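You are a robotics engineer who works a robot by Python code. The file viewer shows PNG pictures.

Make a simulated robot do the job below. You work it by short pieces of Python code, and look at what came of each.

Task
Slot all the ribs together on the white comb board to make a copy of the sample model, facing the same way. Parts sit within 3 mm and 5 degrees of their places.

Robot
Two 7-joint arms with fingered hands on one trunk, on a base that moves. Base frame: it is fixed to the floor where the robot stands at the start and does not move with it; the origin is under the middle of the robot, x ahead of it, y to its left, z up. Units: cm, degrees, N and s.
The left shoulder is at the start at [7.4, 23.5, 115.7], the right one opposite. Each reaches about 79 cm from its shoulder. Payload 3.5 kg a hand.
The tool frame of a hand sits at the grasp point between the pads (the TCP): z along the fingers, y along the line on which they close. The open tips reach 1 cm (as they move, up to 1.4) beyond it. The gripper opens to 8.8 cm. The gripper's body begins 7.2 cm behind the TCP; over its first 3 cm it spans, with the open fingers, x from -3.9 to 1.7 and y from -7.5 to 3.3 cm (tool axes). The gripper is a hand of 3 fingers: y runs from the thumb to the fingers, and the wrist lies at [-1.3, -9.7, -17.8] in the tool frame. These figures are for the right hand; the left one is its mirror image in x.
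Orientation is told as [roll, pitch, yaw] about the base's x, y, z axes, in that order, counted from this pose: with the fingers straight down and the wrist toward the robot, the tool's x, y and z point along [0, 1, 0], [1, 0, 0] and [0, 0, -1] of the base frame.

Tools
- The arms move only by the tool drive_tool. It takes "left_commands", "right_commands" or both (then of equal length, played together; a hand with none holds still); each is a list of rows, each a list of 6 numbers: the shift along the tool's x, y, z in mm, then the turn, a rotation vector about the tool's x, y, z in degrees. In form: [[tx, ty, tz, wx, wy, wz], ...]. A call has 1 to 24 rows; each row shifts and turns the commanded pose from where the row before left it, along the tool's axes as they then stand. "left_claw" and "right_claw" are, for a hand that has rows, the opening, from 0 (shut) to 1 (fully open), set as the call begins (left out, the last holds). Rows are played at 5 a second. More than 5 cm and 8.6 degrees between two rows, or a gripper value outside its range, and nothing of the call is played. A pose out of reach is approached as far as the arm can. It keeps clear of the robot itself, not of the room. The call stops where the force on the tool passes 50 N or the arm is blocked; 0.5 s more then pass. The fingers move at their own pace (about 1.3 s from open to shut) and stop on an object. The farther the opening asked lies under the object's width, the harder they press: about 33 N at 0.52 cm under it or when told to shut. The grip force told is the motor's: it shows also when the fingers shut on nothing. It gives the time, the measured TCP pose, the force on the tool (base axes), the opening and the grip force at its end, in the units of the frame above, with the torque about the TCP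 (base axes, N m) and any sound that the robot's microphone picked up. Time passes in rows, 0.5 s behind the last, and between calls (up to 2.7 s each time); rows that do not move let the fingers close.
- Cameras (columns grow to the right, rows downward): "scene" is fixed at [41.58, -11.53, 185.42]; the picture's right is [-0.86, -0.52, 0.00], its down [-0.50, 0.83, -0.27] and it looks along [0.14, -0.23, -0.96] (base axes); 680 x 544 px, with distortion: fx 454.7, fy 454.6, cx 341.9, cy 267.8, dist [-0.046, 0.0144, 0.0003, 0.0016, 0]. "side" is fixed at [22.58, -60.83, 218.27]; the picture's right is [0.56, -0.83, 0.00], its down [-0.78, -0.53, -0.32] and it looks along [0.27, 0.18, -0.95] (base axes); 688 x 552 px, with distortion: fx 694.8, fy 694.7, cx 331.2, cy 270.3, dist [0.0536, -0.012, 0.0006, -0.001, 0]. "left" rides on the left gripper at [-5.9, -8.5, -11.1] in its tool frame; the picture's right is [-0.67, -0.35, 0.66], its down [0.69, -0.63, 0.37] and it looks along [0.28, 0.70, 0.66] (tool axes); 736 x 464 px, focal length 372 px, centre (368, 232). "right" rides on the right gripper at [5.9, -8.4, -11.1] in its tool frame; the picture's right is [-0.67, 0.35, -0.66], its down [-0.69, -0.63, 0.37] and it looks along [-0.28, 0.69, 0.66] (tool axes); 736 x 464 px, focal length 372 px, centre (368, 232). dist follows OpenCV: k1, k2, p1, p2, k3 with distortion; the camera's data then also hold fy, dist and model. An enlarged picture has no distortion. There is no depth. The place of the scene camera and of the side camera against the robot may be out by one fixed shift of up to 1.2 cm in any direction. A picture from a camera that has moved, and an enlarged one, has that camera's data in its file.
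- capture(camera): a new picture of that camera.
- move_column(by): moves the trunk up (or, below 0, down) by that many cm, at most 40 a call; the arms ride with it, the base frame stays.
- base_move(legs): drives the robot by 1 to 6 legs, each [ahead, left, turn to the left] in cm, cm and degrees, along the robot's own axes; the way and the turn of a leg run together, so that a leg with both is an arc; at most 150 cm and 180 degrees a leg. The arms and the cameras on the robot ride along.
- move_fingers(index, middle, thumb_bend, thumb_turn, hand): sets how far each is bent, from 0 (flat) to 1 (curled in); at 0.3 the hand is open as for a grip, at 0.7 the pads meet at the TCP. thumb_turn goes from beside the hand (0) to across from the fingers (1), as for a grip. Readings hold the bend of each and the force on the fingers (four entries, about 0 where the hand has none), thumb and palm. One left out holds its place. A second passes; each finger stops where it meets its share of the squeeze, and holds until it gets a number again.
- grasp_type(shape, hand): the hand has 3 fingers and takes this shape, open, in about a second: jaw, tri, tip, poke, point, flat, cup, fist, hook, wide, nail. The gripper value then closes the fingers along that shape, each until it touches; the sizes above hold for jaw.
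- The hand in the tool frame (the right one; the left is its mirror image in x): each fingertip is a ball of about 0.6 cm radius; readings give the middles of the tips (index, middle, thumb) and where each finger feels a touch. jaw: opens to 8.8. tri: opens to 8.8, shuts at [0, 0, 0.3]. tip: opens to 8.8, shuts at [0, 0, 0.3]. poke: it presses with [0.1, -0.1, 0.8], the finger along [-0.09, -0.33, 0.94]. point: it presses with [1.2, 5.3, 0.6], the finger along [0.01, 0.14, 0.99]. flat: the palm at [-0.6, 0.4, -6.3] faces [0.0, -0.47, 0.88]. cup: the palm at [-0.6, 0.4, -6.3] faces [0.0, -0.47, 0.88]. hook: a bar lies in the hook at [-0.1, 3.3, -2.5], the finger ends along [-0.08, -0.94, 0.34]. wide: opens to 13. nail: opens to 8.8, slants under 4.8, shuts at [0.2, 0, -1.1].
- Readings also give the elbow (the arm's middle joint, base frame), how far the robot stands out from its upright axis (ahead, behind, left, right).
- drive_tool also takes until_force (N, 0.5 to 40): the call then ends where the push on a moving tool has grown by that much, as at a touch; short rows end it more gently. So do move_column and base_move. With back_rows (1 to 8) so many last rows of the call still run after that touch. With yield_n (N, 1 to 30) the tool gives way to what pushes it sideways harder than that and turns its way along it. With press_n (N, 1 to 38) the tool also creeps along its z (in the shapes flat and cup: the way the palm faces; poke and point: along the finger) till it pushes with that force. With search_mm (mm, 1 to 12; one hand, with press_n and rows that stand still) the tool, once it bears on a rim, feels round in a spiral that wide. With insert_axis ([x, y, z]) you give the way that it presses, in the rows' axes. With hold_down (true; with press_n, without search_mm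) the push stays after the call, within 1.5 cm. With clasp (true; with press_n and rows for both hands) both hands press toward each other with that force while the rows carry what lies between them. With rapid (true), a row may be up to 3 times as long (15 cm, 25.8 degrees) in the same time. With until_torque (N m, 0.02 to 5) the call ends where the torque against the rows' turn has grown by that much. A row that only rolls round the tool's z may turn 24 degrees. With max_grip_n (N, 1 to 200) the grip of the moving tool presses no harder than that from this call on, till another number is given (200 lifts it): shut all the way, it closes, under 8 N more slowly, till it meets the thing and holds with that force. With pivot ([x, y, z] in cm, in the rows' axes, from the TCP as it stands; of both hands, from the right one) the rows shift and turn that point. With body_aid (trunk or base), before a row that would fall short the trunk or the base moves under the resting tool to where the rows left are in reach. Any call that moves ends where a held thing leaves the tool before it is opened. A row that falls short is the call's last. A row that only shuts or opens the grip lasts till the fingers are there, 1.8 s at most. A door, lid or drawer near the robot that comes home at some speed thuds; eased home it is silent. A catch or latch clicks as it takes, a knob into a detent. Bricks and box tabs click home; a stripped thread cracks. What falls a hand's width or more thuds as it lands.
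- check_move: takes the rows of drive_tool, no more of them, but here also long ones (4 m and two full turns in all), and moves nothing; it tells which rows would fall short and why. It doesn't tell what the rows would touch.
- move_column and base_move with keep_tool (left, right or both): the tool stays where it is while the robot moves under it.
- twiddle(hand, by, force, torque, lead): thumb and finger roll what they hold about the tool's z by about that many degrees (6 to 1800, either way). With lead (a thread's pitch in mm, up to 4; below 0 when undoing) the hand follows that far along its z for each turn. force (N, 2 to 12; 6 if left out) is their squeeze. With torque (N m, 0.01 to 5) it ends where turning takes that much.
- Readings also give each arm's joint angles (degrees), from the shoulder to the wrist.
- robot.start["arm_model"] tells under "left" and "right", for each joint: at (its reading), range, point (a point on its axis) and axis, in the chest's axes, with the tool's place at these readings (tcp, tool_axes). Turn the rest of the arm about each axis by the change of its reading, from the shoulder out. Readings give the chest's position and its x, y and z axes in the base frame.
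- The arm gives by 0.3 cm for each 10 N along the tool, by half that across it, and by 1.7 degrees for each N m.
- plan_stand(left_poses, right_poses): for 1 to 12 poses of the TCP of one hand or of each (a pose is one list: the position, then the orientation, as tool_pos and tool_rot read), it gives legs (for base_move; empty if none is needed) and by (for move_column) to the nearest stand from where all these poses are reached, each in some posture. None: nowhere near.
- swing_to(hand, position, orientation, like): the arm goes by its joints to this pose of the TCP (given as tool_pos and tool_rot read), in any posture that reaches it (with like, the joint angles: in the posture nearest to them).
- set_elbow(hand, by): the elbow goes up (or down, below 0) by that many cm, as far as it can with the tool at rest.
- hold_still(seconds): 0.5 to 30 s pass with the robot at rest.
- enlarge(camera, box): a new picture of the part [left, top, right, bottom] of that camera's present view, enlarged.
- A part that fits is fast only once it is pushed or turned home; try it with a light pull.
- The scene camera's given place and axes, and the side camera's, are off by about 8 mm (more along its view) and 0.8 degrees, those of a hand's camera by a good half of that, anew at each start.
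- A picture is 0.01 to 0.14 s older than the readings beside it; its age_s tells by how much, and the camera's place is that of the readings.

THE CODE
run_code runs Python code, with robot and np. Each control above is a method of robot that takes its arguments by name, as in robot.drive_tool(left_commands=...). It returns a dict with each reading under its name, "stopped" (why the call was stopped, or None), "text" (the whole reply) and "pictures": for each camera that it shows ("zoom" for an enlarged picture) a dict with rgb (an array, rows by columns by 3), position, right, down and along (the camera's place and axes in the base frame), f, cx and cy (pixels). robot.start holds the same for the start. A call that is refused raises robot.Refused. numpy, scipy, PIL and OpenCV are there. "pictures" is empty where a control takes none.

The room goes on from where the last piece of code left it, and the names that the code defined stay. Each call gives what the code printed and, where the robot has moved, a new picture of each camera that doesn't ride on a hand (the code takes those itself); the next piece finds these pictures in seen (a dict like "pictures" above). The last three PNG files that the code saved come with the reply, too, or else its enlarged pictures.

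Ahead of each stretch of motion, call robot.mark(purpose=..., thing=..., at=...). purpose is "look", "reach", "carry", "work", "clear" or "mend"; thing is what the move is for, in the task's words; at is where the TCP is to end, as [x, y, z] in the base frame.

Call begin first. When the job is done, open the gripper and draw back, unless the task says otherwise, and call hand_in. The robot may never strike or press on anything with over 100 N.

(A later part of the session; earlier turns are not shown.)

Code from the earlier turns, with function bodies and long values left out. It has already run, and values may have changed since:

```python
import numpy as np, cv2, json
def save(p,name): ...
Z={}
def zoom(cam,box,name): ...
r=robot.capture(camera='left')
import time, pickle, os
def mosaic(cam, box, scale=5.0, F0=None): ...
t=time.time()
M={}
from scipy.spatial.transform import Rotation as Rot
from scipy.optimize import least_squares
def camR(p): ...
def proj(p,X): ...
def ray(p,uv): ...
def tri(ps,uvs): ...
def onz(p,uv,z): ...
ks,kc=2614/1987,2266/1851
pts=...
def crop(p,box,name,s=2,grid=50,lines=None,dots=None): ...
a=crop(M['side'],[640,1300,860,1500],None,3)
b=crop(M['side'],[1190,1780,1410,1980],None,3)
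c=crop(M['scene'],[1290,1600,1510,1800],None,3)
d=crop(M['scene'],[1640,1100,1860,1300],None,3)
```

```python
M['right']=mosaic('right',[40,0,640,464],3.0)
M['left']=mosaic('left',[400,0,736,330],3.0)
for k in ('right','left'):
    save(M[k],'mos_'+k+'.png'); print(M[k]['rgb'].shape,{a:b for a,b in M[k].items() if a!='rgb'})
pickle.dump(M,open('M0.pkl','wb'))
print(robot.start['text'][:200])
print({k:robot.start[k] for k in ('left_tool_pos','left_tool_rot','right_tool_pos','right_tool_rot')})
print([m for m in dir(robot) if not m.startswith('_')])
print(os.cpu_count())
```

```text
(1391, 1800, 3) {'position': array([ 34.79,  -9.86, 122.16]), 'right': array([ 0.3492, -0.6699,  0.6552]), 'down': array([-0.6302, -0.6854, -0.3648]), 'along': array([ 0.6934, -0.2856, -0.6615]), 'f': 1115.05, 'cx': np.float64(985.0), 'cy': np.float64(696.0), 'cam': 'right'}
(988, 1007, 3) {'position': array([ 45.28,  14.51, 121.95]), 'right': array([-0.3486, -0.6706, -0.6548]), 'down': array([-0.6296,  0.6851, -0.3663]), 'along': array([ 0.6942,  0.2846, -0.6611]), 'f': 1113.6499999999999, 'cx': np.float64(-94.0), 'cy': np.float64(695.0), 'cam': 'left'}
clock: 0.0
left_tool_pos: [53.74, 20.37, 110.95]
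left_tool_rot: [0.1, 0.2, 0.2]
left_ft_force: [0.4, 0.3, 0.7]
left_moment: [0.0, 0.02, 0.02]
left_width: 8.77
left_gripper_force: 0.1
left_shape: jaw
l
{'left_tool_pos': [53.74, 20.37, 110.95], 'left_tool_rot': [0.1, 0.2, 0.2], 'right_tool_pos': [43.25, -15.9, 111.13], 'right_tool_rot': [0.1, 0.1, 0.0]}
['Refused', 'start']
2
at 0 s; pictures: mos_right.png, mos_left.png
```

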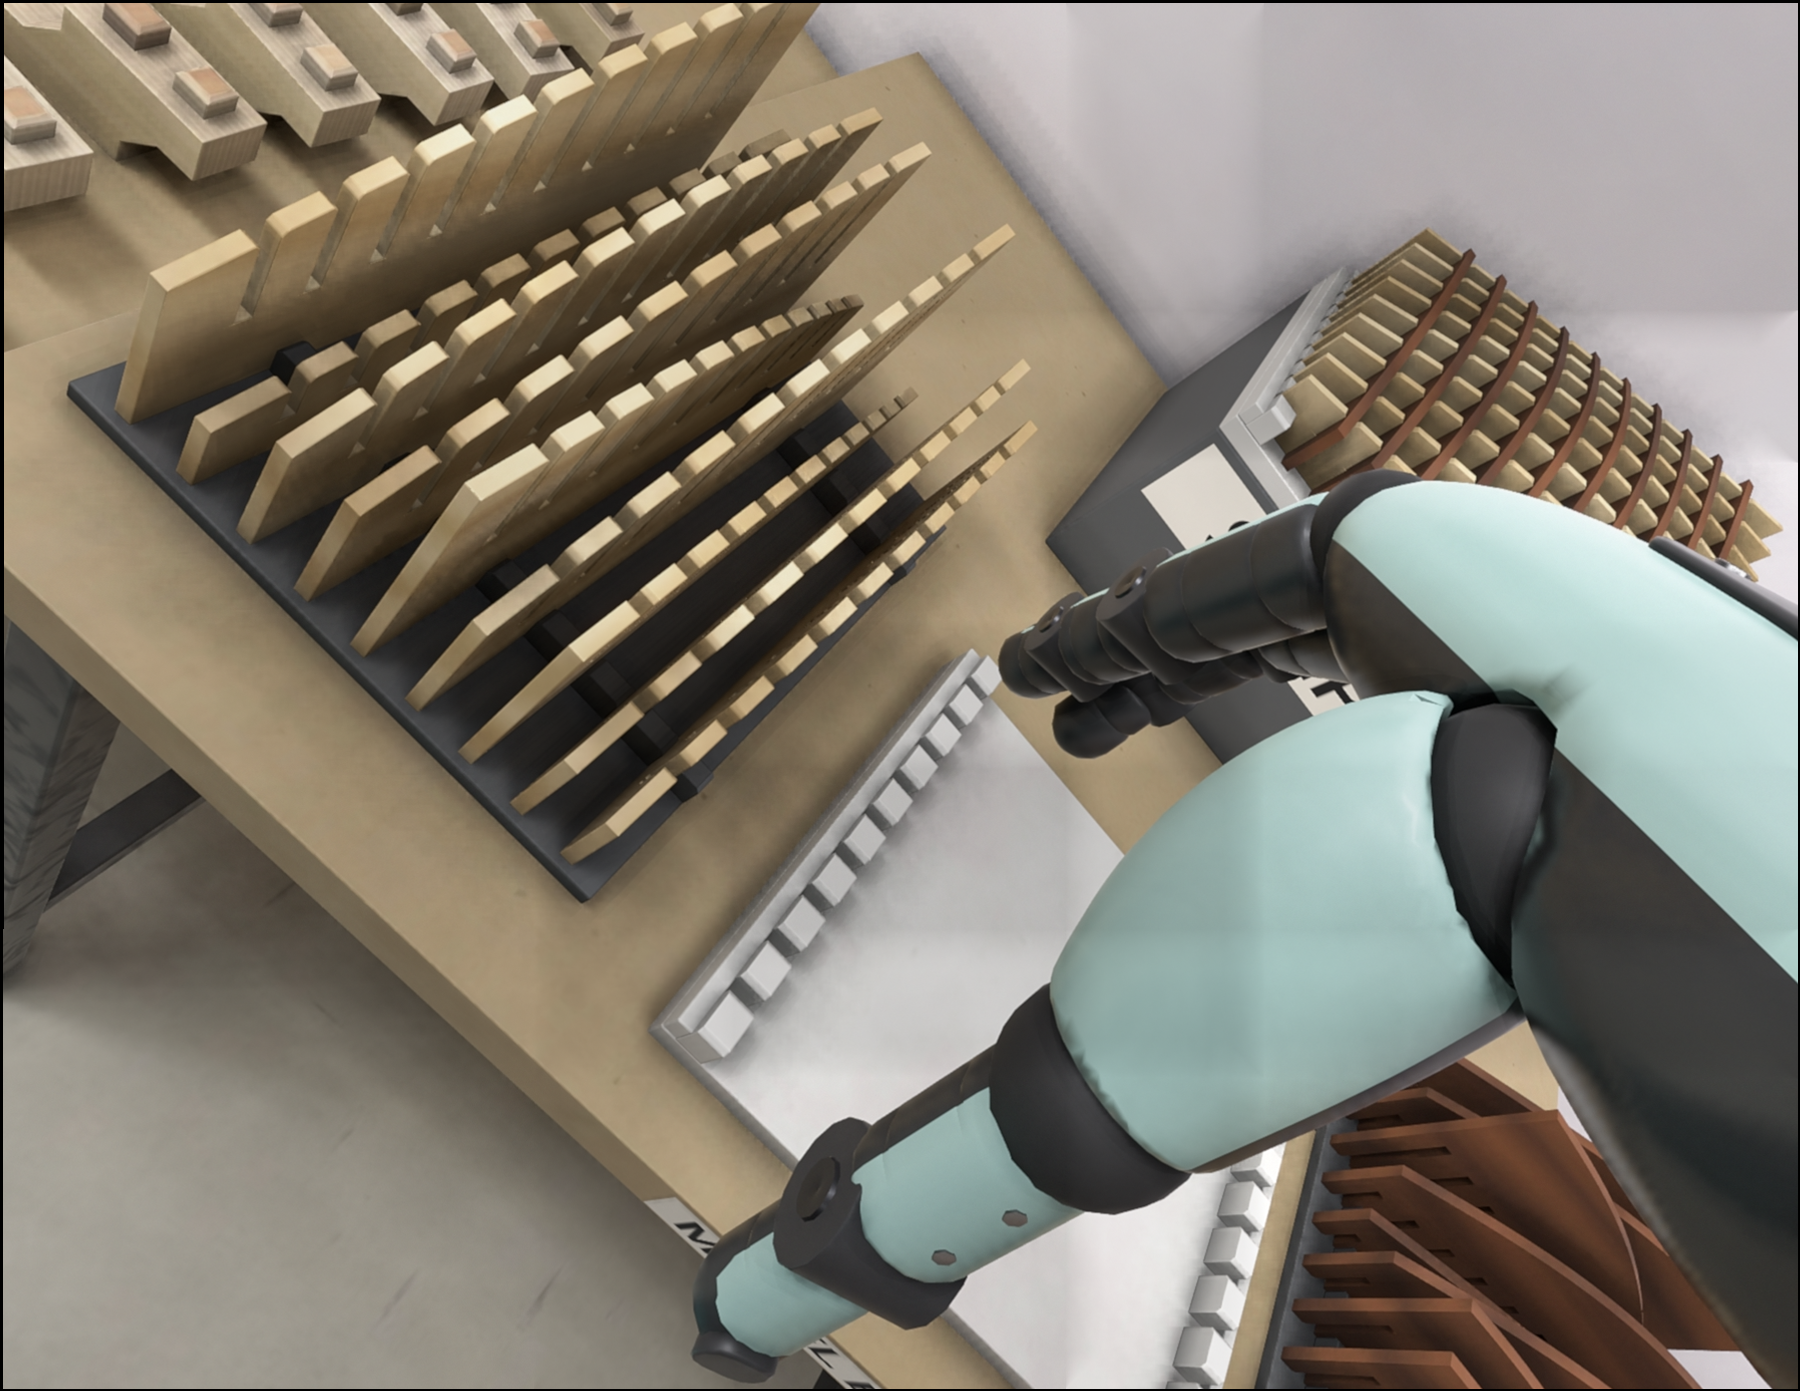

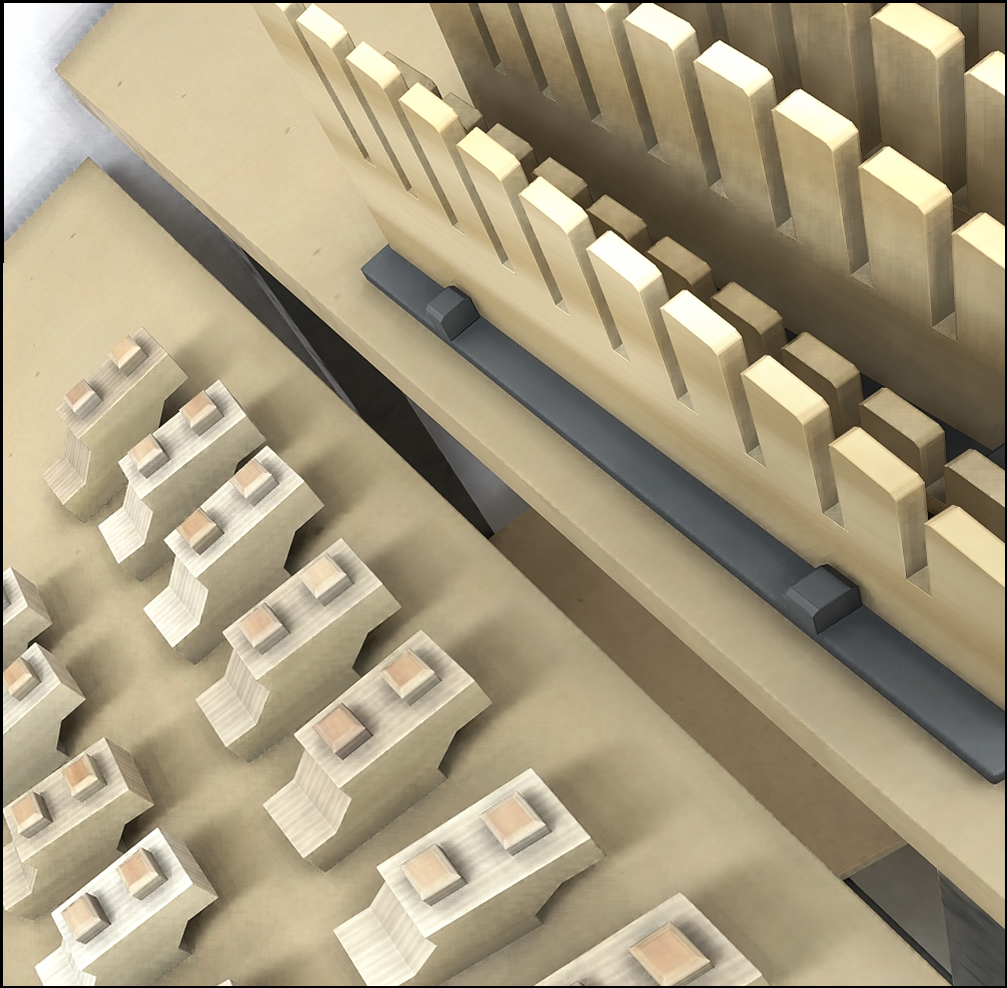

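```python
def adj(p,d):
    q=dict(p); R=camR(p)@Rot.from_rotvec(np.radians(d[3:6])).as_matrix().T
    q['position']=np.array(p['position'])+d[:3]; q['right'],q['down'],q['along']=R; return q
K={'side':ks,'scene':kc,'right':1,'left':1}
obs={k:{'side':v[0],'scene':v[1]} for k,v in pts.items() if v}
obs['lr_nearleft']['right']=(68,384); obs['lr_nearright']['right']=(587,898); obs['sam_bl']['right']=(1046,541)
obs['lab_bl']['right']=(1142,490); obs['lab_tl']['right']=(1215,444); obs['samtop2']['right']=(1427,229); obs['samtop']['right']=(1783,527)
obs['b_farleft']['right']=(975,650)
obs['tab_farleft']={'right':(918,53),'left':(56,69),'side':(852,2)}
obs['spot1']={'side':(921,219),'scene':(161,1101)}
obs['spot2']={'side':(1553,943),'scene':(962,315)}
obs['spot3']={'side':(1913,791),'scene':(930,175)}
obs['spot4']={'side':(1836,957),'scene':(1098,318)}
names=list(obs); 
for k in names:
    X,e=tri([M[c] for c in obs[k]],[np.array(obs[k][c])*K[c] for c in obs[k]]); print(k,X.round(1),e)
```

```text
b_nearleft [ 51.  -22.3  87.2] [array([-4.9,  3.9]), array([-3.7, -4.3])]
b_farleft [ 74.9 -24.3  85.6] [array([-1.5,  6.3]), array([-10.5,   4.4]), array([4.8, 4.5])]
b_farright [ 71.5 -53.2  87.4] [array([-2.5,  3. ]), array([-2.3, -2.2])]
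b_nearright [ 48.2 -51.   87.3] [array([-1.1,  1. ]), array([-0.8, -0.9])]
dr_nearleft [ 51.2 -55.9  85.8] [array([-3. ,  2.8]), array([-2.2, -2.4])]
dr_nearright [ 49.  -78.2  86.2] [array([-2.8,  2.8]), array([-2. , -2.1])]
lr_nearright [ 53.4 -17.2  83.2] [array([-1.7, 10.3]), array([-11.8,   9.8]), array([13.1,  3.8])]
lr_farright [ 81.1 -20.4  85.5] [array([-2.8,  3.7]), array([-3.3, -2.8])]
lr_nearleft [55.2  5.  84.5] [array([-11.9,   6.2]), array([-8.8, 12.9]), array([35.4, 14.1])]
sam_bl [ 88.4 -25.5  83.7] [array([-1.3,  5.4]), array([-11.8,   5.8]), array([4.9, 5.6])]
sam_br [ 85.  -54.5  85.1] [array([-3.7,  5. ]), array([-3.9, -3.5])]
lab_tl [ 88.  -26.   96.1] [array([-1.4,  3.9]), array([-10.5,   4.5]), array([4. , 5.5])]
lab_bl [ 88.2 -26.   91. ] [array([-0.9,  4.6]), array([-11.3,   5.8]), array([4.7, 5.7])]
lab_tr [ 84.9 -53.9  97.2] [array([-2.7,  4. ]), array([-3.1, -2.8])]
lab_br [ 84.9 -54.   92.1] [array([-3.1,  4.4]), array([-3.5, -3.1])]
tab_nearleft [50.5  6.4 84.7] [array([-5. ,  3.1]), array([-3.4, -4.9])]
samtop [106.7 -55.8 112.7] [array([0.4, 4.7]), array([-6.5,  1.6]), array([2. , 1.2])]
samtop2 [109.4 -28.2 105.2] [array([-0.6,  5.2]), array([-12.8,   5.3]), array([3.7, 4.9])]
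tab_farleft [115.5   1.3  83.8] [array([4.2, 7.6]), array([-1.9,  2.4]), array([-7.5, -5.3])]
spot1 [104.6 -10.9  84.9] [array([-3. ,  5.9]), array([-5.7, -3.5])]
spot2 [ 80.4 -60.3 105.5] [array([ 44.9, -81.1]), array([64.8, 49.7])]
spot3 [ 93.1 -70.1 101.4] [array([-20.1,  28.6]), array([-20.9, -21.1])]
spot4 [ 85.  -71.   96.6] [array([-51.3,  59.7]), array([-42.4, -48.4])]
at 0 s; pictures: none, as the robot has not moved
```

```python
for k in ('spot2','spot3','spot4'): obs.pop(k)
names=list(obs); cams=['side','scene','right','left']
X0=np.array([tri([M[c] for c in obs[k]],[np.array(obs[k][c])*K[c] for c in obs[k]])[0] for k in names])
def res(x):
    D=x[:24].reshape(4,6); sh=x[24:27]; X=x[27:].reshape(-1,3); r=[]
    C={c:adj(M[c],D[i]) for i,c in enumerate(cams)}
    for j,k in enumerate(names):
        for c in obs[k]: r+=list((proj(C[c],X[j])-np.array(obs[k][c])*K[c])/1.5)
    for i in (0,1): r+=list((D[i,:3]-sh)/0.5)+list(D[i,3:]/0.5)
    for i in (2,3): r+=list(D[i,:3]/0.3)+list(D[i,3:]/0.3)
    r+=list(sh/0.6)
    for grp in (['tab_nearleft','tab_farleft','spot1','sam_bl','sam_br'],['b_nearleft','b_farleft','b_farright','b_nearright'],['lab_tl','lab_tr'],['dr_nearleft','dr_nearright','lr_nearright','lr_farright','lr_nearleft']):
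        z=np.array([X[names.index(k),2] for k in grp]); r+=list((z-z.mean())/0.15)
    return np.array(r)
s=least_squares(res,np.r_[np.zeros(27),X0.ravel()],loss='soft_l1')
D=s.x[:24].reshape(4,6); print(D.round(2),s.x[24:27].round(2),s.cost)
C={c:adj(M[c],D[i]) for i,c in enumerate(cams)}
for k in names:
    X,e=tri([C[c] for c in obs[k]],[np.array(obs[k][c])*K[c] for c in obs[k]]); print(k,X.round(2),np.array(e).ravel())
```

```text
[[-0.03  0.04  0.01  0.41  0.45 -0.02]
 [-0.71  0.44 -0.06  0.39 -0.05 -0.08]
 [ 0.09 -0.03  0.06 -0.07  0.14 -0.03]
 [-0.03 -0.02 -0.06  0.    0.09 -0.03]] [-0.23  0.17 -0.02] 13.973395926325608
b_nearleft [ 50.24 -21.15  86.66] [-1.3  1.1 -1.1 -1.2]
b_farleft [ 73.64 -23.53  86.74] [-1.  -0.2  0.8 -2.  -1.  -0.6]
b_farright [ 70.75 -52.28  86.72] [ 0.4 -0.5  0.4  0.4]
b_nearright [ 47.43 -50.05  86.52] [ 1.9 -1.8  1.5  1.6]
dr_nearleft [ 50.43 -54.89  84.97] [ 0.1 -0.1  0.1  0.1]
dr_nearright [ 48.24 -77.32  85.27] [-0.  0. -0. -0.]
lr_nearright [ 52.38 -16.58  84.92] [ 0.2 -0.6 -0.4  0.5  0.2  1.2]
lr_farright [ 80.37 -19.3   85.06] [ 0.4 -0.5  0.5  0.4]
lr_nearleft [54.44  5.46 85.22] [ 0.9  1.3 -0.1  0.9  0.6 -1.5]
sam_bl [ 86.94 -24.77  84.63] [ 0.  -0.1 -0.2  0.3  0.2  0.2]
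sam_br [ 84.24 -53.53  84.43] [-0.5  0.8 -0.6 -0.5]
lab_tl [ 86.78 -25.3   96.7 ] [-0.2  0.   0.5 -0.7 -0.4 -0.4]
lab_bl [ 86.84 -25.3   91.71] [ 0.3 -0.  -0.1  0.5  0.2  0.1]
lab_tr [ 84.13 -53.    96.63] [-0.2  0.3 -0.3 -0.2]
lab_br [ 84.21 -53.08  91.52] [-0.4  0.5 -0.4 -0.4]
tab_nearleft [49.76  7.72 84.23] [-0.7  0.5 -0.5 -0.7]
samtop [105.55 -54.93 112.75] [-0.2 -0.8  0.7 -0.2 -0.3  0.1]
samtop2 [108.2  -27.61 105.45] [ 1.8  2.  -0.9  1.9  0.7 -0.8]
tab_farleft [113.72   1.41  84.6 ] [ 0.1  1.  -0.2 -0.1 -0.8 -0.9]
spot1 [103.85  -9.82  84.61] [-0.   0.1 -0.1 -0. ]
at 0 s; pictures: none, as the robot has not moved
```

```python
def Rz(a): return Rot.from_euler('z',a,degrees=True).as_matrix()
T_bw=np.eye(4); T_bw[:3,:3]=Rz(-5.65); T_bw[:3,3]=[60.5,-36.75,84.5]
def xf(T,X): return np.asarray(X)@T[:3,:3].T+T[:3,3]
def camxf(T,p):
    q=dict(p); q['position']=xf(T,p['position']); R=camR(p)@T[:3,:3].T; q['right'],q['down'],q['along']=R; return q
CW={c:camxf(np.linalg.inv(T_bw),C[c]) for c in C}
def t2(a,b): 
    X,e=tri([CW['side'],CW['scene']],[np.array(a),np.array(b)]); return X.round(2),np.ravel(e)
S1=lambda x,y:(640+x/3,1300+y/3); S2=lambda x,y:(1190+(x-660)/3,1780+y/3); S3=lambda x,y:(1290+x/3,1600+(y-600)/3); S4=lambda x,y:(1640+(x-660)/3,1100+(y-600)/3)
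print('rail NL',t2(S1(76,385),S3(313,1058)))
print('plate bottom NL',t2(S1(92,442),S3(318,1078)))
print('tooth top inner near',t2(S1(186,456),S3(388,931)))
print('tooth top inner far',t2(S1(270,365),S3(297,862)))
print('tooth top outer near',t2(S1(123,392),S3(331,1001)))
print('tooth top outer far',t2(S1(196,302),S3(240,929)))
print('rail NR',t2(S2(935,434),S4(1140,922)))
print('tooth R top inner near',t2(S2(810,310),S4(1063,1005)))
print('tooth R bottom inner near',t2(S2(805,366),S4(1057,1052)))
print('tooth R top outer near',t2(S2(892,374),S4(1112,937)))
for k in names:
    print(k,tri([CW[c] for c in obs[k]],[np.array(obs[k][c])*K[c] for c in obs[k]])[0].round(2))
# sample corners (display coordinates)
d2=lambda a,b:t2(np.array(a)*ks,np.array(b)*kc)
print('S dark0 far',d2((1362,60),(113,521)),'dark9 far',d2((1799,240),(396,95)))
print('S dark0 near top',d2((1063,428),(510,833)),'bot',d2((1059,467),(534,862)))
print('S dark9 near top',d2((1469,672),(808,446)),'bot',d2((1441,735),(832,527)))
print('S light0 left top',d2((1032,386),(456,861)),'right top',d2((1540,680),(823,382)))
print('S light4 left top',d2((1161,226),(283,728)),'right top',d2((1684,484),(645,228)))
print('S rail NL',d2((993,429),(505,926)))
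```

```text
rail NL (array([-11.71,  14.47,   2.31]), array([-0.1,  0.1, -0.1, -0.1]))
plate bottom NL (array([-11.75,  14.47,   0.28]), array([ 0.5, -0.4,  0.4,  0.5]))
tooth top inner near (array([-11.62,  12.59,   3.03]), array([ 1. , -0.8,  0.8,  0.8]))
tooth top inner far (array([-10.09,  12.58,   3.04]), array([ 1.1, -0.9,  0.9,  0.9]))
tooth top outer near (array([-11.52,  13.78,   2.91]), array([ 0., -0.,  0.,  0.]))
tooth top outer far (array([-10.06,  13.77,   3.18]), array([ 1.5, -1.3,  1.3,  1.3]))
rail NR (array([-11.62, -14.52,   2.19]), array([ 0.4, -0.3,  0.3,  0.3]))
tooth R top inner near (array([-11.54, -12.55,   2.95]), array([ 0.5, -0.5,  0.4,  0.4]))
tooth R bottom inner near (array([-11.68, -12.69,   0.82]), array([ 1.2, -1.1,  0.9,  0.9]))
tooth R top outer near (array([-11.53, -13.78,   3.02]), array([ 0.6, -0.5,  0.4,  0.5]))
b_nearleft [-11.75  14.51   2.16]
b_farleft [11.77 14.45  2.24]
b_farright [ 11.72 -14.45   2.22]
b_nearright [-11.69 -14.52   2.02]
dr_nearleft [ -8.24 -19.05   0.47]
dr_nearright [ -8.21 -41.57   0.77]
lr_nearright [-10.07  19.27   0.42]
lr_farright [18.05 19.32  0.56]
lr_nearleft [-10.19  41.41   0.72]
sam_bl [25.14 14.52  0.13]
sam_br [ 25.27 -14.36  -0.07]
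lab_tl [25.02 13.98 12.2 ]
lab_bl [25.09 13.98  7.21]
lab_tr [ 25.12 -13.85  12.13]
lab_br [ 25.2  -13.91   7.02]
tab_nearleft [-15.07  43.19  -0.27]
samtop [ 46.62 -13.66  28.25]
samtop2 [46.57 13.8  20.95]
tab_farleft [49.2  43.21  0.1 ]
spot1 [40.49 31.06  0.11]
S dark0 far (array([47.81, 11.05, 22.03]), array([ 0.1, -0.1,  0.1,  0.1])) dark9 far (array([ 47.92, -11.01,  27.74]), array([-0.,  0., -0., -0.]))
S dark0 near top (array([25.95, 11.16, 17.46]), array([-0.2,  0.4, -0.4, -0.3])) bot (array([25.93, 11.11, 14.16]), array([ 0. , -0.1,  0.1,  0. ]))
S dark9 near top (array([ 25.97, -11.09,  20.62]), array([ 0.4, -0.7,  0.6,  0.5])) bot (array([ 26.  , -11.04,  14.18]), array([-0.2,  0.3, -0.2, -0.2]))
S light0 left top (array([26.84, 13.65, 17.56]), array([ 0.9, -1.8,  1.6,  1.1])) right top (array([ 27.14, -13.8 ,  21.39]), array([-0. ,  0.1, -0.1, -0.1]))
S light4 left top (array([36.37, 13.69, 19.44]), array([ 0.7, -1.5,  1.4,  0.9])) right top (array([ 36.63, -13.62,  24.95]), array([-1.1,  2. , -1.7, -1.4]))
S rail NL (array([24.76, 14.43, 15.03]), array([-4.6,  7.7, -7.2, -5.2]))
at 0 s; pictures: none, as the robot has not moved
```

```python
lib=r'''
import numpy as np, cv2
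from scipy.ndimage import map_coordinates
from scipy.optimize import least_squares
from scipy.spatial.transform import Rotation as Rot
def pose(t,rv=(0,0,0)):
    T=np.eye(4); T[:3,:3]=Rot.from_rotvec(np.radians(rv)).as_matrix(); T[:3,3]=t; return T
class Mesh:
    """vertices, edges to measure, faces (for hiding)"""
    def __init__(s): s.V=[]; s.n=0; s.E=[]; s.F=[]; s.tag=[]; s.FN=[]
    def prism(s,poly,y0,y1,T,tag,use=None,cross=None,measure=True):
        # poly: (x,z) outline; extruded along local y
        poly=np.asarray(poly,float); n=len(poly); b=s.n
        P=np.zeros((2*n,3)); P[:n,0]=P[n:,0]=poly[:,0]; P[:n,2]=P[n:,2]=poly[:,1]; P[:n,1]=y0; P[n:,1]=y1
        s.V.append(P@T[:3,:3].T+T[:3,3]); s.n+=2*n
        if s.light: return
        s.F.append(list(range(b,b+n))); s.F.append(list(range(b+n,b+2*n)))
        for i in range(n):
            j=(i+1)%n; s.F.append([b+i,b+j,b+n+j,b+n+i])
            if not measure: continue
            if use is None or use[i]: s.E+=[(b+i,b+j),(b+n+i,b+n+j)]; s.tag+=[tag,tag]
            if cross is None or cross[i]: s.E.append((b+i,b+n+i)); s.tag.append(tag)
    def box(s,x0,x1,y0,y1,z0,z1,T,tag,**k): s.prism([(x0,z0),(x1,z0),(x1,z1),(x0,z1)],y0,y1,T,tag,**k)
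    light=False
    def done(s): s.V=np.vstack(s.V); s.E=np.array(s.E,int).reshape(-1,2); s.tag=np.array(s.tag); return s
def cR(p): return np.array([p['right'],p['down'],p['along']],float)
def pj(p,X):
    q=(X-p['position'])@cR(p).T
    return np.stack([p['f']*q[...,0]/q[...,2]+p['cx'],p['f']*q[...,1]/q[...,2]+p['cy']],-1)
def zbuf(m,p):
    H,W=p['rgb'].shape[:2]; Zb=np.zeros((H,W),np.float32); q=(m.V-p['position'])@cR(p).T
    for F in m.F:
        Q=q[F]
        if Q[:,2].min()<2: continue
        uv=Q[:,:2]/Q[:,2:]*p['f']+[p['cx'],p['cy']]
        x0,y0=np.maximum(np.floor(uv.min(0)),0).astype(int); x1,y1=np.minimum(np.ceil(uv.max(0))+1,[W,H]).astype(int)
        if x1<=x0 or y1<=y0: continue
        N=np.cross(Q,np.roll(Q,-1,0)).sum(0); nn=np.linalg.norm(N)
        if nn<1e-9: continue
        N/=nn; d=N@Q[0]
        if abs(d)<1e-3: continue
        mk=np.zeros((y1-y0,x1-x0),np.uint8); cv2.fillPoly(mk,[np.round((uv-[x0,y0])*16).astype(np.int32)],1,8,4)
        iz=((np.arange(x0,x1)-p['cx'])[None,:]/p['f']*N[0]+(np.arange(y0,y1)-p['cy'])[:,None]/p['f']*N[1]+N[2])/d
        iz=np.minimum(iz,1/Q[:,2].min())
        np.maximum(Zb[y0:y1,x0:x1],iz*mk,out=Zb[y0:y1,x0:x1],casting='unsafe')
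    return Zb
def samples(m,p,step=10,tags=None,tol=0.25,Zb=None):
    H,W=p['rgb'].shape[:2]; q=(m.V-p['position'])@cR(p).T; uv=pj(p,m.V)
    ok=(q[m.E[:,0],2]>2)&(q[m.E[:,1],2]>2)
    if tags is not None: ok&=np.array([tags(t) for t in m.tag])
    L=np.linalg.norm(uv[m.E[:,0]]-uv[m.E[:,1]],axis=1); ok&=L>7
    ei=[];fr=[]
    for e in np.where(ok)[0]:
        n=int(min(400,max(1,L[e]//step))); ei+=[e]*n; fr+=list((np.arange(n)+.5)/n)
    ei=np.array(ei,int); fr=np.array(fr)
    if len(ei)==0: return ei,fr
    X=m.V[m.E[ei,0]]*(1-fr[:,None])+m.V[m.E[ei,1]]*fr[:,None]; u=pj(p,X); z=(X-p['position'])@np.asarray(p['along'])
    ins=(u[:,0]>14)&(u[:,1]>14)&(u[:,0]<W-15)&(u[:,1]<H-15); ei,fr,u,z=ei[ins],fr[ins],u[ins],z[ins]
    if Zb is None: Zb=zbuf(m,p)
    Ze=cv2.erode(Zb,np.ones((3,3),np.uint8)); ui=np.round(u).astype(int)
    vis=Ze[ui[:,1],ui[:,0]]<1/(z-tol)
    if 'mask' in p: vis&=p['mask'][ui[:,1],ui[:,0]]==0
    return ei[vis],fr[vis]
def prep(p):
    if 'g' not in p: p['g']=[cv2.GaussianBlur(np.sqrt(p['rgb'][...,c].astype(np.float32)+4)*22,(0,0),0.7) for c in range(3)]
    return p['g']
def measure(m,p,ei,fr,R=5,thr=2.0):
    A=m.V[m.E[ei,0]];B=m.V[m.E[ei,1]]; X=A*(1-fr[:,None])+B*fr[:,None]; u=pj(p,X)
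    t=pj(p,B)-pj(p,A); t/=np.linalg.norm(t,axis=1)[:,None]; n=np.stack([-t[:,1],t[:,0]],1)
    o=np.arange(-R-1.5,R+1.6,0.5); a=np.array([-3,-1.5,0,1.5,3])
    P=u[:,None,None,:]+n[:,None,None,:]*o[None,:,None,None]+t[:,None,None,:]*a[None,None,:,None]
    pr=np.stack([map_coordinates(g,[P[...,1],P[...,0]],order=1,mode='nearest').mean(2) for g in prep(p)],-1)
    G=np.sqrt(((pr[:,2:]-pr[:,:-2])**2).mean(-1)); oo=o[1:-1]
    pk=(G[:,1:-1]>=G[:,2:])&(G[:,1:-1]>G[:,:-2]); sc=np.where(pk,G[:,1:-1]**0.7*np.exp(-0.5*(oo[1:-1]/(R*0.7))**2),0)
    k=sc.argmax(1)+1; i=np.arange(len(k)); g0,g1,g2=G[i,k-1],G[i,k],G[i,k+1]
    off=oo[k]+0.5*np.clip(0.5*(g0-g2)/np.minimum(g0-2*g1+g2,-1e-6),-1,1)
    ok=(sc.max(1)>0)&(g1>thr)
    w=np.clip(g1/8,0.25,1)
    return dict(ei=ei[ok],fr=fr[ok],n=n[ok],d=((u+n*off[:,None])*n).sum(1)[ok],w=w[ok],off=off[ok],u=(u+n*off[:,None])[ok],a=m.E[ei[ok],0],b=m.E[ei[ok],1],tot=len(ei),tag=m.tag[ei[ok]])
def eres(V,p,o):
    X=V[o['a']]*(1-o['fr'][:,None])+V[o['b']]*o['fr'][:,None]
    return (pj(p,X)*o['n']).sum(1)-o['d']
def gn(fun,x,pri,sig=0.7,it=4,eps=1e-3):
    """fun -> (residual px, weight); pri -> normalised prior residuals. Cauchy IRLS"""
    x=np.array(x,float); r,w=fun(x); q=pri(x)
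    J=np.zeros((len(r),len(x)),np.float32); Q=np.zeros((len(q),len(x)))
    for i in range(len(x)):
        y=x.copy(); y[i]+=eps; J[:,i]=(fun(y)[0]-r)/eps; Q[:,i]=(pri(y)-q)/eps
    J=J.astype(float); dx=np.zeros(len(x))
    for _ in range(it*2):
        rr=r+J@dx; ww=w/(1+(rr/sig)**2)/sig**2*0.3
        Hs=(J*ww[:,None]).T@J+Q.T@Q+1e-6*np.eye(len(x)); dx=-np.linalg.solve(Hs,J.T@(ww*r)+Q.T@q)
    return x+dx,Hs
'''
open('ef.py','w').write(lib); exec(lib)
import numpy.polynomial.polynomial as PP
SW=np.array([[0,-1,0,0],[1,0,0,0],[0,0,1,0],[0,0,0,1.]])  # rib x -> v
def rib_poly(kind,hf,G):
    th=G['slot']/2; ch=G['ch']
    if kind=='L':
        Lh=G['LL']/2; cs=(np.arange(10)-4.5)*G['p']; P=[(-Lh,0),(Lh,0),(Lh,hf(Lh))]; use=[1,1,1]; cr=[1,1,1]
        for c in cs[::-1]:
            hc=hf(c)/2
            P+=[(c+th+ch,hf(c+th+ch)),(c+th,hf(c+th)-ch*1.3),(c+th,hc),(c-th,hc),(c-th,hf(c-th)-ch*1.3),(c-th-ch,hf(c-th-ch))]; use+=[0,1,0,1,0,1]; cr+=[0]*6
        P+=[(-Lh,hf(-Lh))]; use+=[1]; cr+=[1]
    else:
        Lh=G['LD']/2; cs=(np.arange(9)-4)*G['p']; P=[(-Lh,0)]; use=[1]; cr=[1]
        for c in cs:
            hc=hf(c)/2
            P+=[(c-th-ch,0),(c-th,ch*1.3),(c-th,hc),(c+th,hc),(c+th,ch*1.3),(c+th+ch,0)]; use+=[0,1,0,1,0,1]; cr+=[0]*6
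        P+=[(Lh,0)]; use+=[1]; cr+=[1]
        xs=np.linspace(Lh,-Lh,11); P+=[(x,hf(x)) for x in xs]; use+=[1]*11; cr+=[1]+[0]*9+[1]
    return P,use,cr
def add_rib(m,kind,hf,T,G,tag,**k):
    P,use,cr=rib_poly(kind,hf,G); m.prism(P,-G['t']/2,G['t']/2,T,tag,use,cr,**k)
def add_board(m,T,G,tag):
    a,b=G['bu'],G['bv']
    m.box(-a,a,-b,b,-G['pt'],0,T,tag)
    for sg in (-1,1):
        y=sorted([sg*G['v1'],sg*b]); m.box(-a,a,y[0],y[1],0,G['rh'],T,tag+'r')
        y=sorted([sg*G['v0'],sg*G['v1']])
        for i in range(10):
            c=(i-4.5)*G['p']; w=G['tw']/2; h=G['th']; ch=G['tc']
            m.prism([(c-w,0),(c+w,0),(c+w,h-ch*1.3),(c+w-ch,h),(c-w+ch,h),(c-w,h-ch*1.3)],y[0],y[1],T,tag+'t',[1,1,0,1,0,1],[1,1,1,1,1,1])
G0=dict(p=2.4,t=0.6,slot=0.68,ch=0.15,LL=27.6,LD=22.0,bu=11.72,bv=14.48,pt=0.8,v0=12.5,v1=13.88,rh=1.4,tw=1.73,th=2.2,tc=0.15)
def overlay(m,p,box,name,s=1.0,tags=None,col=(0,255,0)):
    ei,fr=samples(m,p,step=3,tags=tags); X=m.V[m.E[ei,0]]*(1-fr[:,None])+m.V[m.E[ei,1]]*fr[:,None]; u=pj(p,X)
    o=crop(p,box,None,s,grid=0); u=np.round((u-box[:2]+0.5)*s-0.5).astype(int)
    k=(u[:,0]>=0)&(u[:,1]>=0)&(u[:,0]<o.shape[1])&(u[:,1]<o.shape[0]); o[u[k,1],u[k,0]]=col
    if name: save(o,name)
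    return o
# initial rack rib corners: near top, far top
Ls=[((126,703),(760,1850),(150,272)),]
def t3(d):
    X,e=tri([CW[c] for c in d],[np.array(d[c])*K[c] for c in d]); return X.round(2),np.abs(e).max()
near={0:{'side':(124,703),'right':(150,272)},1:{'side':(177,762),'right':(194,417)},2:{'side':(201,773),'right':(274,441)},3:{'right':(344,497)},4:{'side':(251,784),'right':(464,485)},5:{'right':(471,624)},6:{'side':(335,852),'right':(569,648)},7:{'side':(385,923),'right':(562,762)},8:{'side':(425,963),'right':(606,824)}}
for i,d in near.items():
    if len(d)>1: print('near',i,t3(d))
far={0:{'side':(493,245),'scene':(229,1454)},1:{'side':(571,329),'scene':(330,1376),'right':(881,120)},2:{'side':(606,346),'scene':(359,1329),'right':(931,153)},3:{'side':(680,390),'scene':(425,1241),'right':(1015,235)},4:{'side':(758,483),'scene':(521,1177),'right':(1030,368)},5:{'side':(796,527),'scene':(566,1148),'right':(1037,430)}}
for i,d in far.items(): print('far',i,t3(d))
for d in [{'scene':(455,1320),'right':(863,305)},{'scene':(527,1247),'right':(917,397)},{'scene':(336,1431),'right':(789,138)}]: print('far',t3(d))
for sd,sc in [((1421,1070),(1116,598)),((1383,1103),(1188,583)),((1322,1195),(1224,690)),((1290,1240),(1260,729)),((1262,1270),(1297,739)),((1243,1287),(1340,722)),((1206,1330),(1380,753)),((1163,1391),(1408,817)),((1133,1423),(1451,826))]: print('dark left',t3({'side':sd,'scene':sc}))
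for sd,sc in [((1872,1323),(1367,219)),((1826,1372),(1400,269)),((1753,1447),(1425,368)),((1754,1466),(1473,331)),((1705,1520),(1504,387)),((1696,1548),(1552,369)),((1623,1618),(1565,477)),((1590,1660),(1600,503)),((1591,1686),(1663,457)),((1580,1722),(1718,442))]: print('dark right',t3({'side':sd,'scene':sc}))
```

```text
near 0 (array([-9.84, 40.16,  7.73]), np.float64(1.3))
near 1 (array([-9.73, 37.89,  3.86]), np.float64(2.2))
near 2 (array([-9.88, 35.4 ,  6.32]), np.float64(0.1))
near 4 (array([-9.86, 30.58, 11.58]), np.float64(0.9))
near 6 (array([-9.6, 25.9,  9.7]), np.float64(5.3))
near 7 (array([-9.82, 23.49,  5.32]), np.float64(1.7))
near 8 (array([-9.86, 21.02,  4.45]), np.float64(1.9))
far 0 (array([17.76, 39.67, 14.94]), np.float64(0.3))
far 1 (array([17.78, 34.96, 12.26]), np.float64(0.8))
far 2 (array([17.75, 32.53, 13.22]), np.float64(0.8))
far 3 (array([17.75, 27.74, 14.05]), np.float64(1.1))
far 4 (array([17.74, 22.98, 10.68]), np.float64(1.1))
far 5 (array([17.73, 20.6 ,  8.98]), np.float64(1.9))
far (array([17.8 , 30.18,  5.56]), np.float64(0.0))
far (array([17.78, 25.37,  4.68]), np.float64(0.5))
far (array([17.59, 37.28,  8.22]), np.float64(2.3))
dark left (array([ 15.11, -19.42,   7.19]), np.float64(0.7))
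dark left (array([ 10.37, -19.43,  13.21]), np.float64(0.3))
dark left (array([  7.99, -19.37,   5.19]), np.float64(0.6))
dark left (array([  5.7 , -19.42,   3.52]), np.float64(1.8))
dark left (array([  3.28, -19.39,   5.12]), np.float64(0.6))
dark left (array([  0.88, -19.49,   9.44]), np.float64(0.7))
dark left (array([ -1.67, -19.4 ,   9.2 ]), np.float64(0.6))
dark left (array([ -3.99, -19.33,   4.78]), np.float64(0.8))
dark left (array([ -6.45, -19.33,   6.78]), np.float64(1.6))
dark right (array([ 15.18, -41.35,  14.27]), np.float64(0.1))
dark right (array([ 12.84, -41.23,  12.42]), np.float64(1.1))
dark right (array([ 10.43, -41.32,   6.19]), np.float64(0.4))
dark right (array([  8.  , -41.29,  11.11]), np.float64(0.4))
dark right (array([  5.57, -41.27,   8.5 ]), np.float64(0.2))
dark right (array([  3.21, -41.29,  11.86]), np.float64(0.5))
dark right (array([  0.89, -41.38,   4.41]), np.float64(0.7))
dark right (array([ -1.5 , -41.35,   4.14]), np.float64(0.8))
dark right (array([ -3.98, -41.34,  10.4 ]), np.float64(0.2))
dark right (array([ -6.3 , -41.48,  13.51]), np.float64(1.2))
at 0 s; pictures: none, as the robot has not moved
```

```python
class Par:
    def __init__(s): s.d={}; s.sg={}; s.mu={}
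    def add(s,k,v,sg): s.d[k]=np.atleast_1d(np.array(v,float)); s.sg[k]=np.ones_like(s.d[k])*sg; s.mu[k]=s.d[k].copy()
    def get(s,ks): return np.concatenate([s.d[k] for k in ks])
    def put(s,ks,x):
        d=dict(s.d); i=0
        for k in ks: n=len(s.d[k]); d[k]=x[i:i+n]; i+=n
        return d
    def pri(s,ks,x): return (x-np.concatenate([s.mu[k] for k in ks]))/np.concatenate([s.sg[k] for k in ks])
P=Par()
for k,v in G0.items(): P.add('g_'+k,v,0.0005 if k=='p' else (0.01 if k in('ch',) else 0.1))
for c in cams: P.add('c_'+c,np.zeros(6),1.0)
P.add('sam',[36.95,0,14.15,0],0.5)
S0=np.zeros((5,5)); 
# corners: (-1,+1):3.4 (-1,-1):7.3 (1,1):6.9 (1,-1):14.1 ; u/9.6, v/13.8
S0[0,0]=8.3;S0[1,0]=2.6;S0[0,1]=-2.8;S0[1,1]=-0.83;S0[2,0]=-0.2;S0[0,2]=-0.2
IJ=[(i,j) for i in range(5) for j in range(5) if i+j<=5]
P.add('surf',[S0[i,j] for i,j in IJ],1.0)
Lh=[(7.7,14.9),(3.86,8.2),(6.3,12.26),(6.5,13.2),(11.58,5.56),(7.0,14.05),(9.7,4.68),(5.3,10.68),(4.45,8.98)]
Dh=[(7.19,14.27),(5.9,12.42),(13.2,6.19),(5.19,11.11),(3.52,8.5),(5.12,11.86),(9.44,4.41),(9.2,4.14),(4.78,10.4),(6.78,13.51)]
P.add('lr',[3.95,30.35,0.6,0,14.1,11.1],0.3); P.add('dr',[4.4,-30.35,0.6,0,12.4,11.25],0.3)
for i,(a,b) in enumerate(Lh):
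    P.add('L%d'%i,[0,0,0,0],[0.2,0.1,0.3,1.0]); P.add('hL%d'%i,[(a+b)/2-0.6+0.2,(b-a)/2,-0.2,0,0],[1,1,1,0.5,0.3])
for i,(a,b) in enumerate(Dh):
    P.add('D%d'%i,[0,0,0,0],[0.2,0.1,0.3,1.0]); P.add('hD%d'%i,[(a+b)/2-0.6+0.2,(a-b)/2,-0.2,0,0],[1,1,1,0.5,0.3])
def getG(d): return {k[2:]:float(v[0]) for k,v in d.items() if k.startswith('g_')}
def surf(d):
    S=np.zeros((5,5))
    for (i,j),v in zip(IJ,d['surf']): S[i,j]=v
    return S
def hfun(c,Lh): 
    c=[float(v) for v in c]
    def f(x):
        t=x/Lh; return c[0]+t*(c[1]+t*(c[2]+t*(c[3]+t*c[4])))
    return f
def samL(d,i): return PP.polyval((i-4)*2.4/9.6,surf(d))           # coefficients in v/13.8
def samD(d,j):                                                      # j=0 left (v=+10.8); coefficients in u/11
    c=PP.polyval((4.5-j)*2.4/13.8,surf(d).T); return c*(11/9.6)**np.arange(5)
def ribT(d,name):
    k=name[0]; i=int(name[1:]); q=d[name]; p=float(d['g_p'][0])
    if k=='L': r=d['lr']; T=pose(r[:3],[0,0,r[3]])@pose([0,(4-i)*p,0])
    else: r=d['dr']; T=pose(r[:3],[0,0,r[3]])@pose([(4.5-i)*p,0,0])@SW
    return T@pose([q[0],q[1],0],[0,0,q[2]])@pose([0,0,0],[q[3],0,0])
def add_racks(m,d):
    for k,ax in (('lr',0),('dr',1)):
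        r=d[k]; T=pose(r[:3],[0,0,r[3]]); m.box(-r[4],r[4],-r[5],r[5],-r[2],0,T,k,use=[0,0,1,0],cross=[0,0,1,1])
RIBS=['L%d'%i for i in range(9)]+['D%d'%i for i in range(10)]
def build(d,light=False,parts='BSR'):
    m=Mesh(); m.light=light; G=getG(d)
    if 'B' in parts: add_board(m,pose([0,0,0.8]),G,'B')
    if 'S' in parts:
        s=d['sam']; T=pose(s[:3],[0,0,s[3]]); add_board(m,T,G,'SB')
        m.box(-G['bu'],G['bu'],-G['bv'],G['bv'],-s[2],-0.8,T,'ped',measure=False)
        for i in range(9): add_rib(m,'L',hfun(samL(d,i),13.8),T@pose([(i-4)*G['p'],0,0])@SW,G,'SL%d'%i)
        for j in range(10): add_rib(m,'D',hfun(samD(d,j),11),T@pose([0,(4.5-j)*G['p'],0]),G,'SD%d'%j)
    if 'R' in parts:
        add_racks(m,d)
        for n in RIBS: add_rib(m,n[0],hfun(d['h'+n],13.8 if n[0]=='L' else 11),ribT(d,n),G,n)
    return m.done()
for c in cams: prep(CW[c])
# masks for the robot
def setmask(p,polys,k=1):
    mk=np.zeros(p['rgb'].shape[:2],np.uint8)
    for q in polys: cv2.fillPoly(mk,[(np.array(q)*k).astype(np.int32)],1)
    p['mask']=mk
setmask(CW['side'],[[(150,820),(310,800),(345,850),(325,900),(200,960),(100,880)]],ks)
setmask(CW['right'],[[(990,640),(1310,480),(1400,460),(1660,530),(1800,600),(1800,1391),(1750,1391),(1510,1040),(1190,1185),(1080,1225),(780,1391),(680,1391),(690,1270),(830,1110),(990,1030),(1060,920),(1200,770),(1050,770)]])
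t=time.time(); m=build(P.d); print(len(m.V),len(m.E),len(m.F),time.time()-t); t=time.time(); build(P.d,True); print(time.time()-t)
a=overlay(m,CW['side'],np.array([1280,50,2480,1100]),'c.png',1.0); print(time.time()-t)
```

```text
5536 3616 2942 0.024111270904541016
0.010523557662963867
2.078605890274048
at 0 s; pictures: c.png
```

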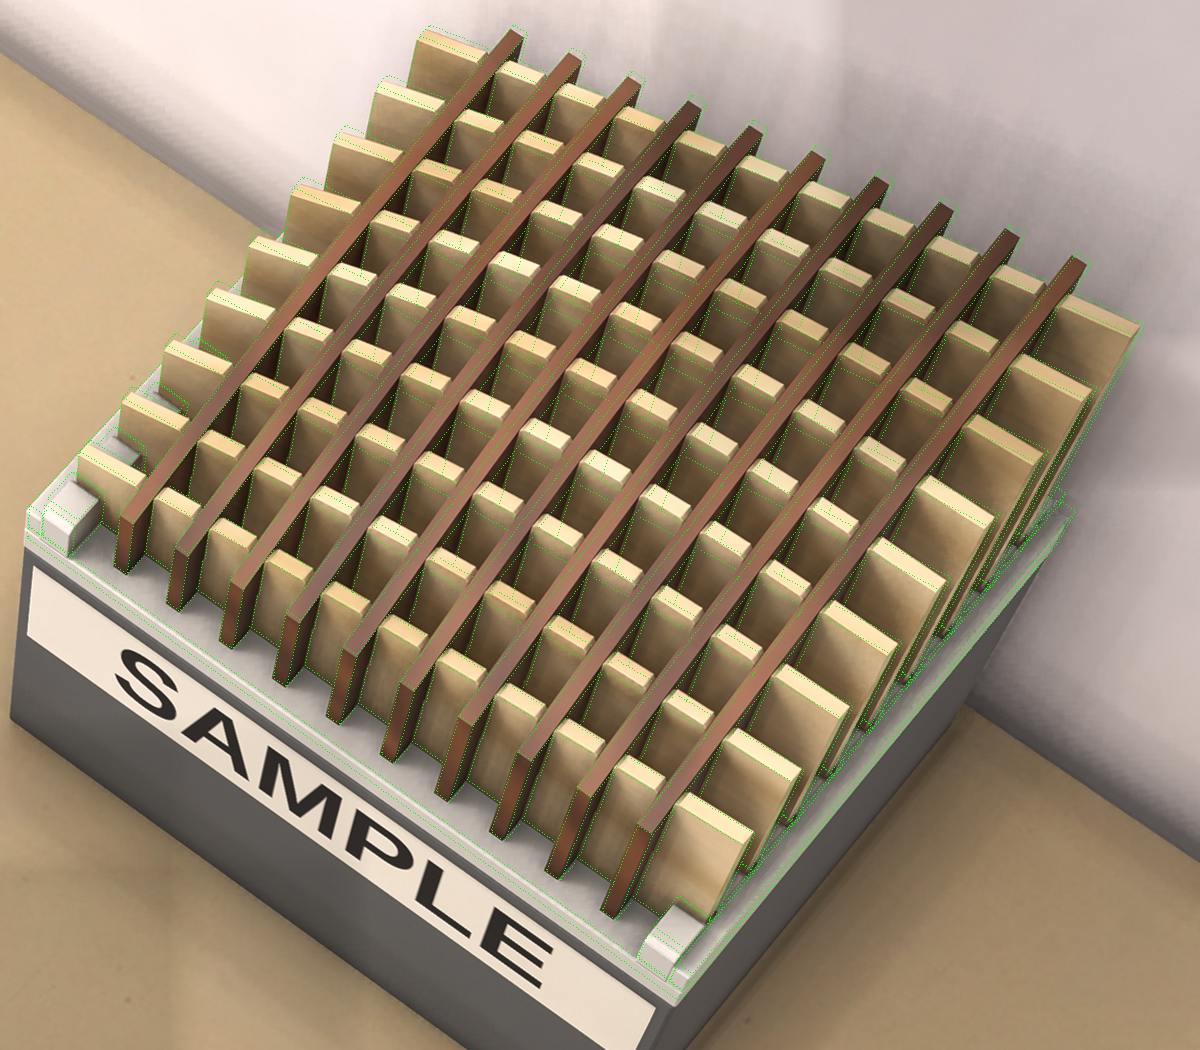

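```python
def camsof(d,names=cams): return {c:adj(CW[c],d['c_'+c]) for c in names}
def fit(ks,parts,cn,Rs,tags=None,step=12,sig=None,verbose=True):
    for R in Rs:
        m=build(P.d,parts=parts); Cc=camsof(P.d,cn); O={}
        for c in cn:
            ei,fr=samples(m,Cc[c],step,tags)
            if len(ei): O[c]=measure(m,Cc[c],ei,fr,R)
        def fun(x):
            d=P.put(ks,x); V=build(d,True,parts).V; Cc=camsof(d,list(O))
            return np.concatenate([eres(V,Cc[c],O[c]) for c in O]),np.concatenate([O[c]['w'] for c in O])
        x,Hs=gn(fun,P.get(ks),lambda x:P.pri(ks,x),sig=sig or max(0.6,R/3.5)); P.d=P.put(ks,x)
        r=fun(x)[0]
        if verbose: print('R',R,'n',len(r),'med',np.median(np.abs(r)).round(2),'in1',np.mean(np.abs(r)<1).round(2))
    return O,r
def score(d,parts,cn,tags=None,step=10):
    m=build(d,parts=parts); Cc=camsof(d,cn); n=0;k=0
    for c in cn:
        ei,fr=samples(m,Cc[c],step,tags)
        if len(ei)==0: continue
        o=measure(m,Cc[c],ei,fr,3); n+=len(ei); k+=(o['w']*np.exp(-0.5*(o['off']/1.2)**2)).sum()
    return k/max(n,1)
t=time.time()
fit(['c_side','c_scene']+['g_'+k for k in ('bu','bv','v0','v1','rh','tw','th','tc')],'B',['side','scene'],[4,3]) if False else None
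base=P.d['surf'].copy(); best=[]
for b in (0,0.3,0.6,0.9,1.2):
    S=S0.copy(); # bump b*(1-x^2)(1-y^2) plus less droop at the rim
    S[0,0]+=b;S[2,0]-=b;S[0,2]-=b;S[2,2]+=b
    d=dict(P.d); d['surf']=np.array([S[i,j] for i,j in IJ]); sc=score(d,'S',['side','scene'],lambda t:t[:2] in('SL','SD'),14); best.append((sc,b,d['surf'])); print(b,sc)
P.d['surf']=max(best,key=lambda a:a[0])[2]
O,r=fit(['surf','sam'],'S',['side','scene'],[8,6,5,4,3,3],step=16)
print(time.time()-t,P.d['sam'].round(2),surf(P.d).round(2))
```

```text
0 0.34987625534762806
0.3 0.370834667686546
0.6 0.3868536038602513
0.9 0.415393162947386
1.2 0.4768421520220458
R 8 n 4360 med 0.8 in1 0.57
R 6 n 4361 med 0.76 in1 0.59
R 5 n 4350 med 0.72 in1 0.61
R 4 n 4257 med 0.63 in1 0.65
R 3 n 4210 med 0.59 in1 0.68
R 3 n 4206 med 0.59 in1 0.68
18.16050672531128 [36.92  0.05 14.06  0.09] [[ 9.85 -2.88 -2.33  0.01  0.33]
 [ 2.52 -0.79  0.04  0.02 -0.04]
 [-1.73 -0.    1.63 -0.02  0.  ]
 [ 0.   -0.   -0.02  0.    0.  ]
 [ 0.18  0.01  0.    0.    0.  ]]
at 0 s; pictures: none, as the robot has not moved
```

```python
gk=['g_'+k for k in ('bu','bv','v0','v1','rh','tw','th','tc','t','LL','LD')]
O,r=fit(['surf','sam','c_side','c_scene','c_right']+gk,'BS',['side','scene','right'],[4,3,2.5],step=14)
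print(getG(P.d)); print([P.d['c_'+c].round(2) for c in cams])
for i in range(9): print('SL',i,[round(hfun(samL(P.d,i),13.8)(x),2) for x in (13.8,6.9,0,-6.9,-13.8)])
for j in range(10): print('SD',j,[round(hfun(samD(P.d,j),11)(x),2) for x in (-11,-5.5,0,5.5,11)])
```

```text
R 4 n 7460 med 0.32 in1 0.78
R 3 n 7405 med 0.27 in1 0.85
R 2.5 n 7377 med 0.25 in1 0.86
{'p': 2.4, 't': 0.6115289915816675, 'slot': 0.68, 'ch': 0.15, 'LL': 27.591662089790113, 'LD': 21.98448305115868, 'bu': 11.762583438486976, 'bv': 14.611198315248101, 'pt': 0.8, 'v0': 12.604297709749806, 'v1': 13.88251682560048, 'rh': 1.18746482373891, 'tw': 1.7303855082382118, 'th': 1.839231244040292, 'tc': 0.16693252736096542}
[array([-0.44,  0.39,  0.33, -0.2 , -0.09, -0.14]), array([-0.24,  0.72,  0.01, -0.32, -0.09, -0.18]), array([-0.03,  0.23, -0.01, -0.18,  0.16, -0.16]), array([0., 0., 0., 0., 0., 0.])]
SL 0 [3.31, 4.58, 5.78, 6.69, 7.56]
SL 1 [3.69, 5.6, 7.08, 7.91, 8.33]
SL 2 [4.14, 6.52, 8.23, 9.03, 9.17]
SL 3 [4.6, 7.32, 9.2, 10.02, 10.02]
SL 4 [5.06, 7.95, 9.96, 10.86, 10.87]
SL 5 [5.51, 8.42, 10.5, 11.52, 11.71]
SL 6 [5.96, 8.73, 10.83, 12.03, 12.55]
SL 7 [6.42, 8.91, 10.98, 12.41, 13.4]
SL 8 [6.93, 9.0, 10.99, 12.69, 14.31]
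SD 0 [3.44, 5.03, 6.4, 7.31, 7.99]
SD 1 [3.75, 5.81, 7.38, 8.25, 8.62]
SD 2 [4.09, 6.52, 8.27, 9.12, 9.28]
SD 3 [4.45, 7.16, 9.04, 9.9, 9.95]
SD 4 [4.81, 7.69, 9.69, 10.59, 10.62]
SD 5 [5.15, 8.11, 10.19, 11.17, 11.28]
SD 6 [5.49, 8.43, 10.56, 11.65, 11.94]
SD 7 [5.83, 8.66, 10.8, 12.03, 12.59]
SD 8 [6.19, 8.8, 10.92, 12.33, 13.26]
SD 9 [6.58, 8.87, 10.94, 12.56, 13.95]
at 0 s; pictures: none, as the robot has not moved
```

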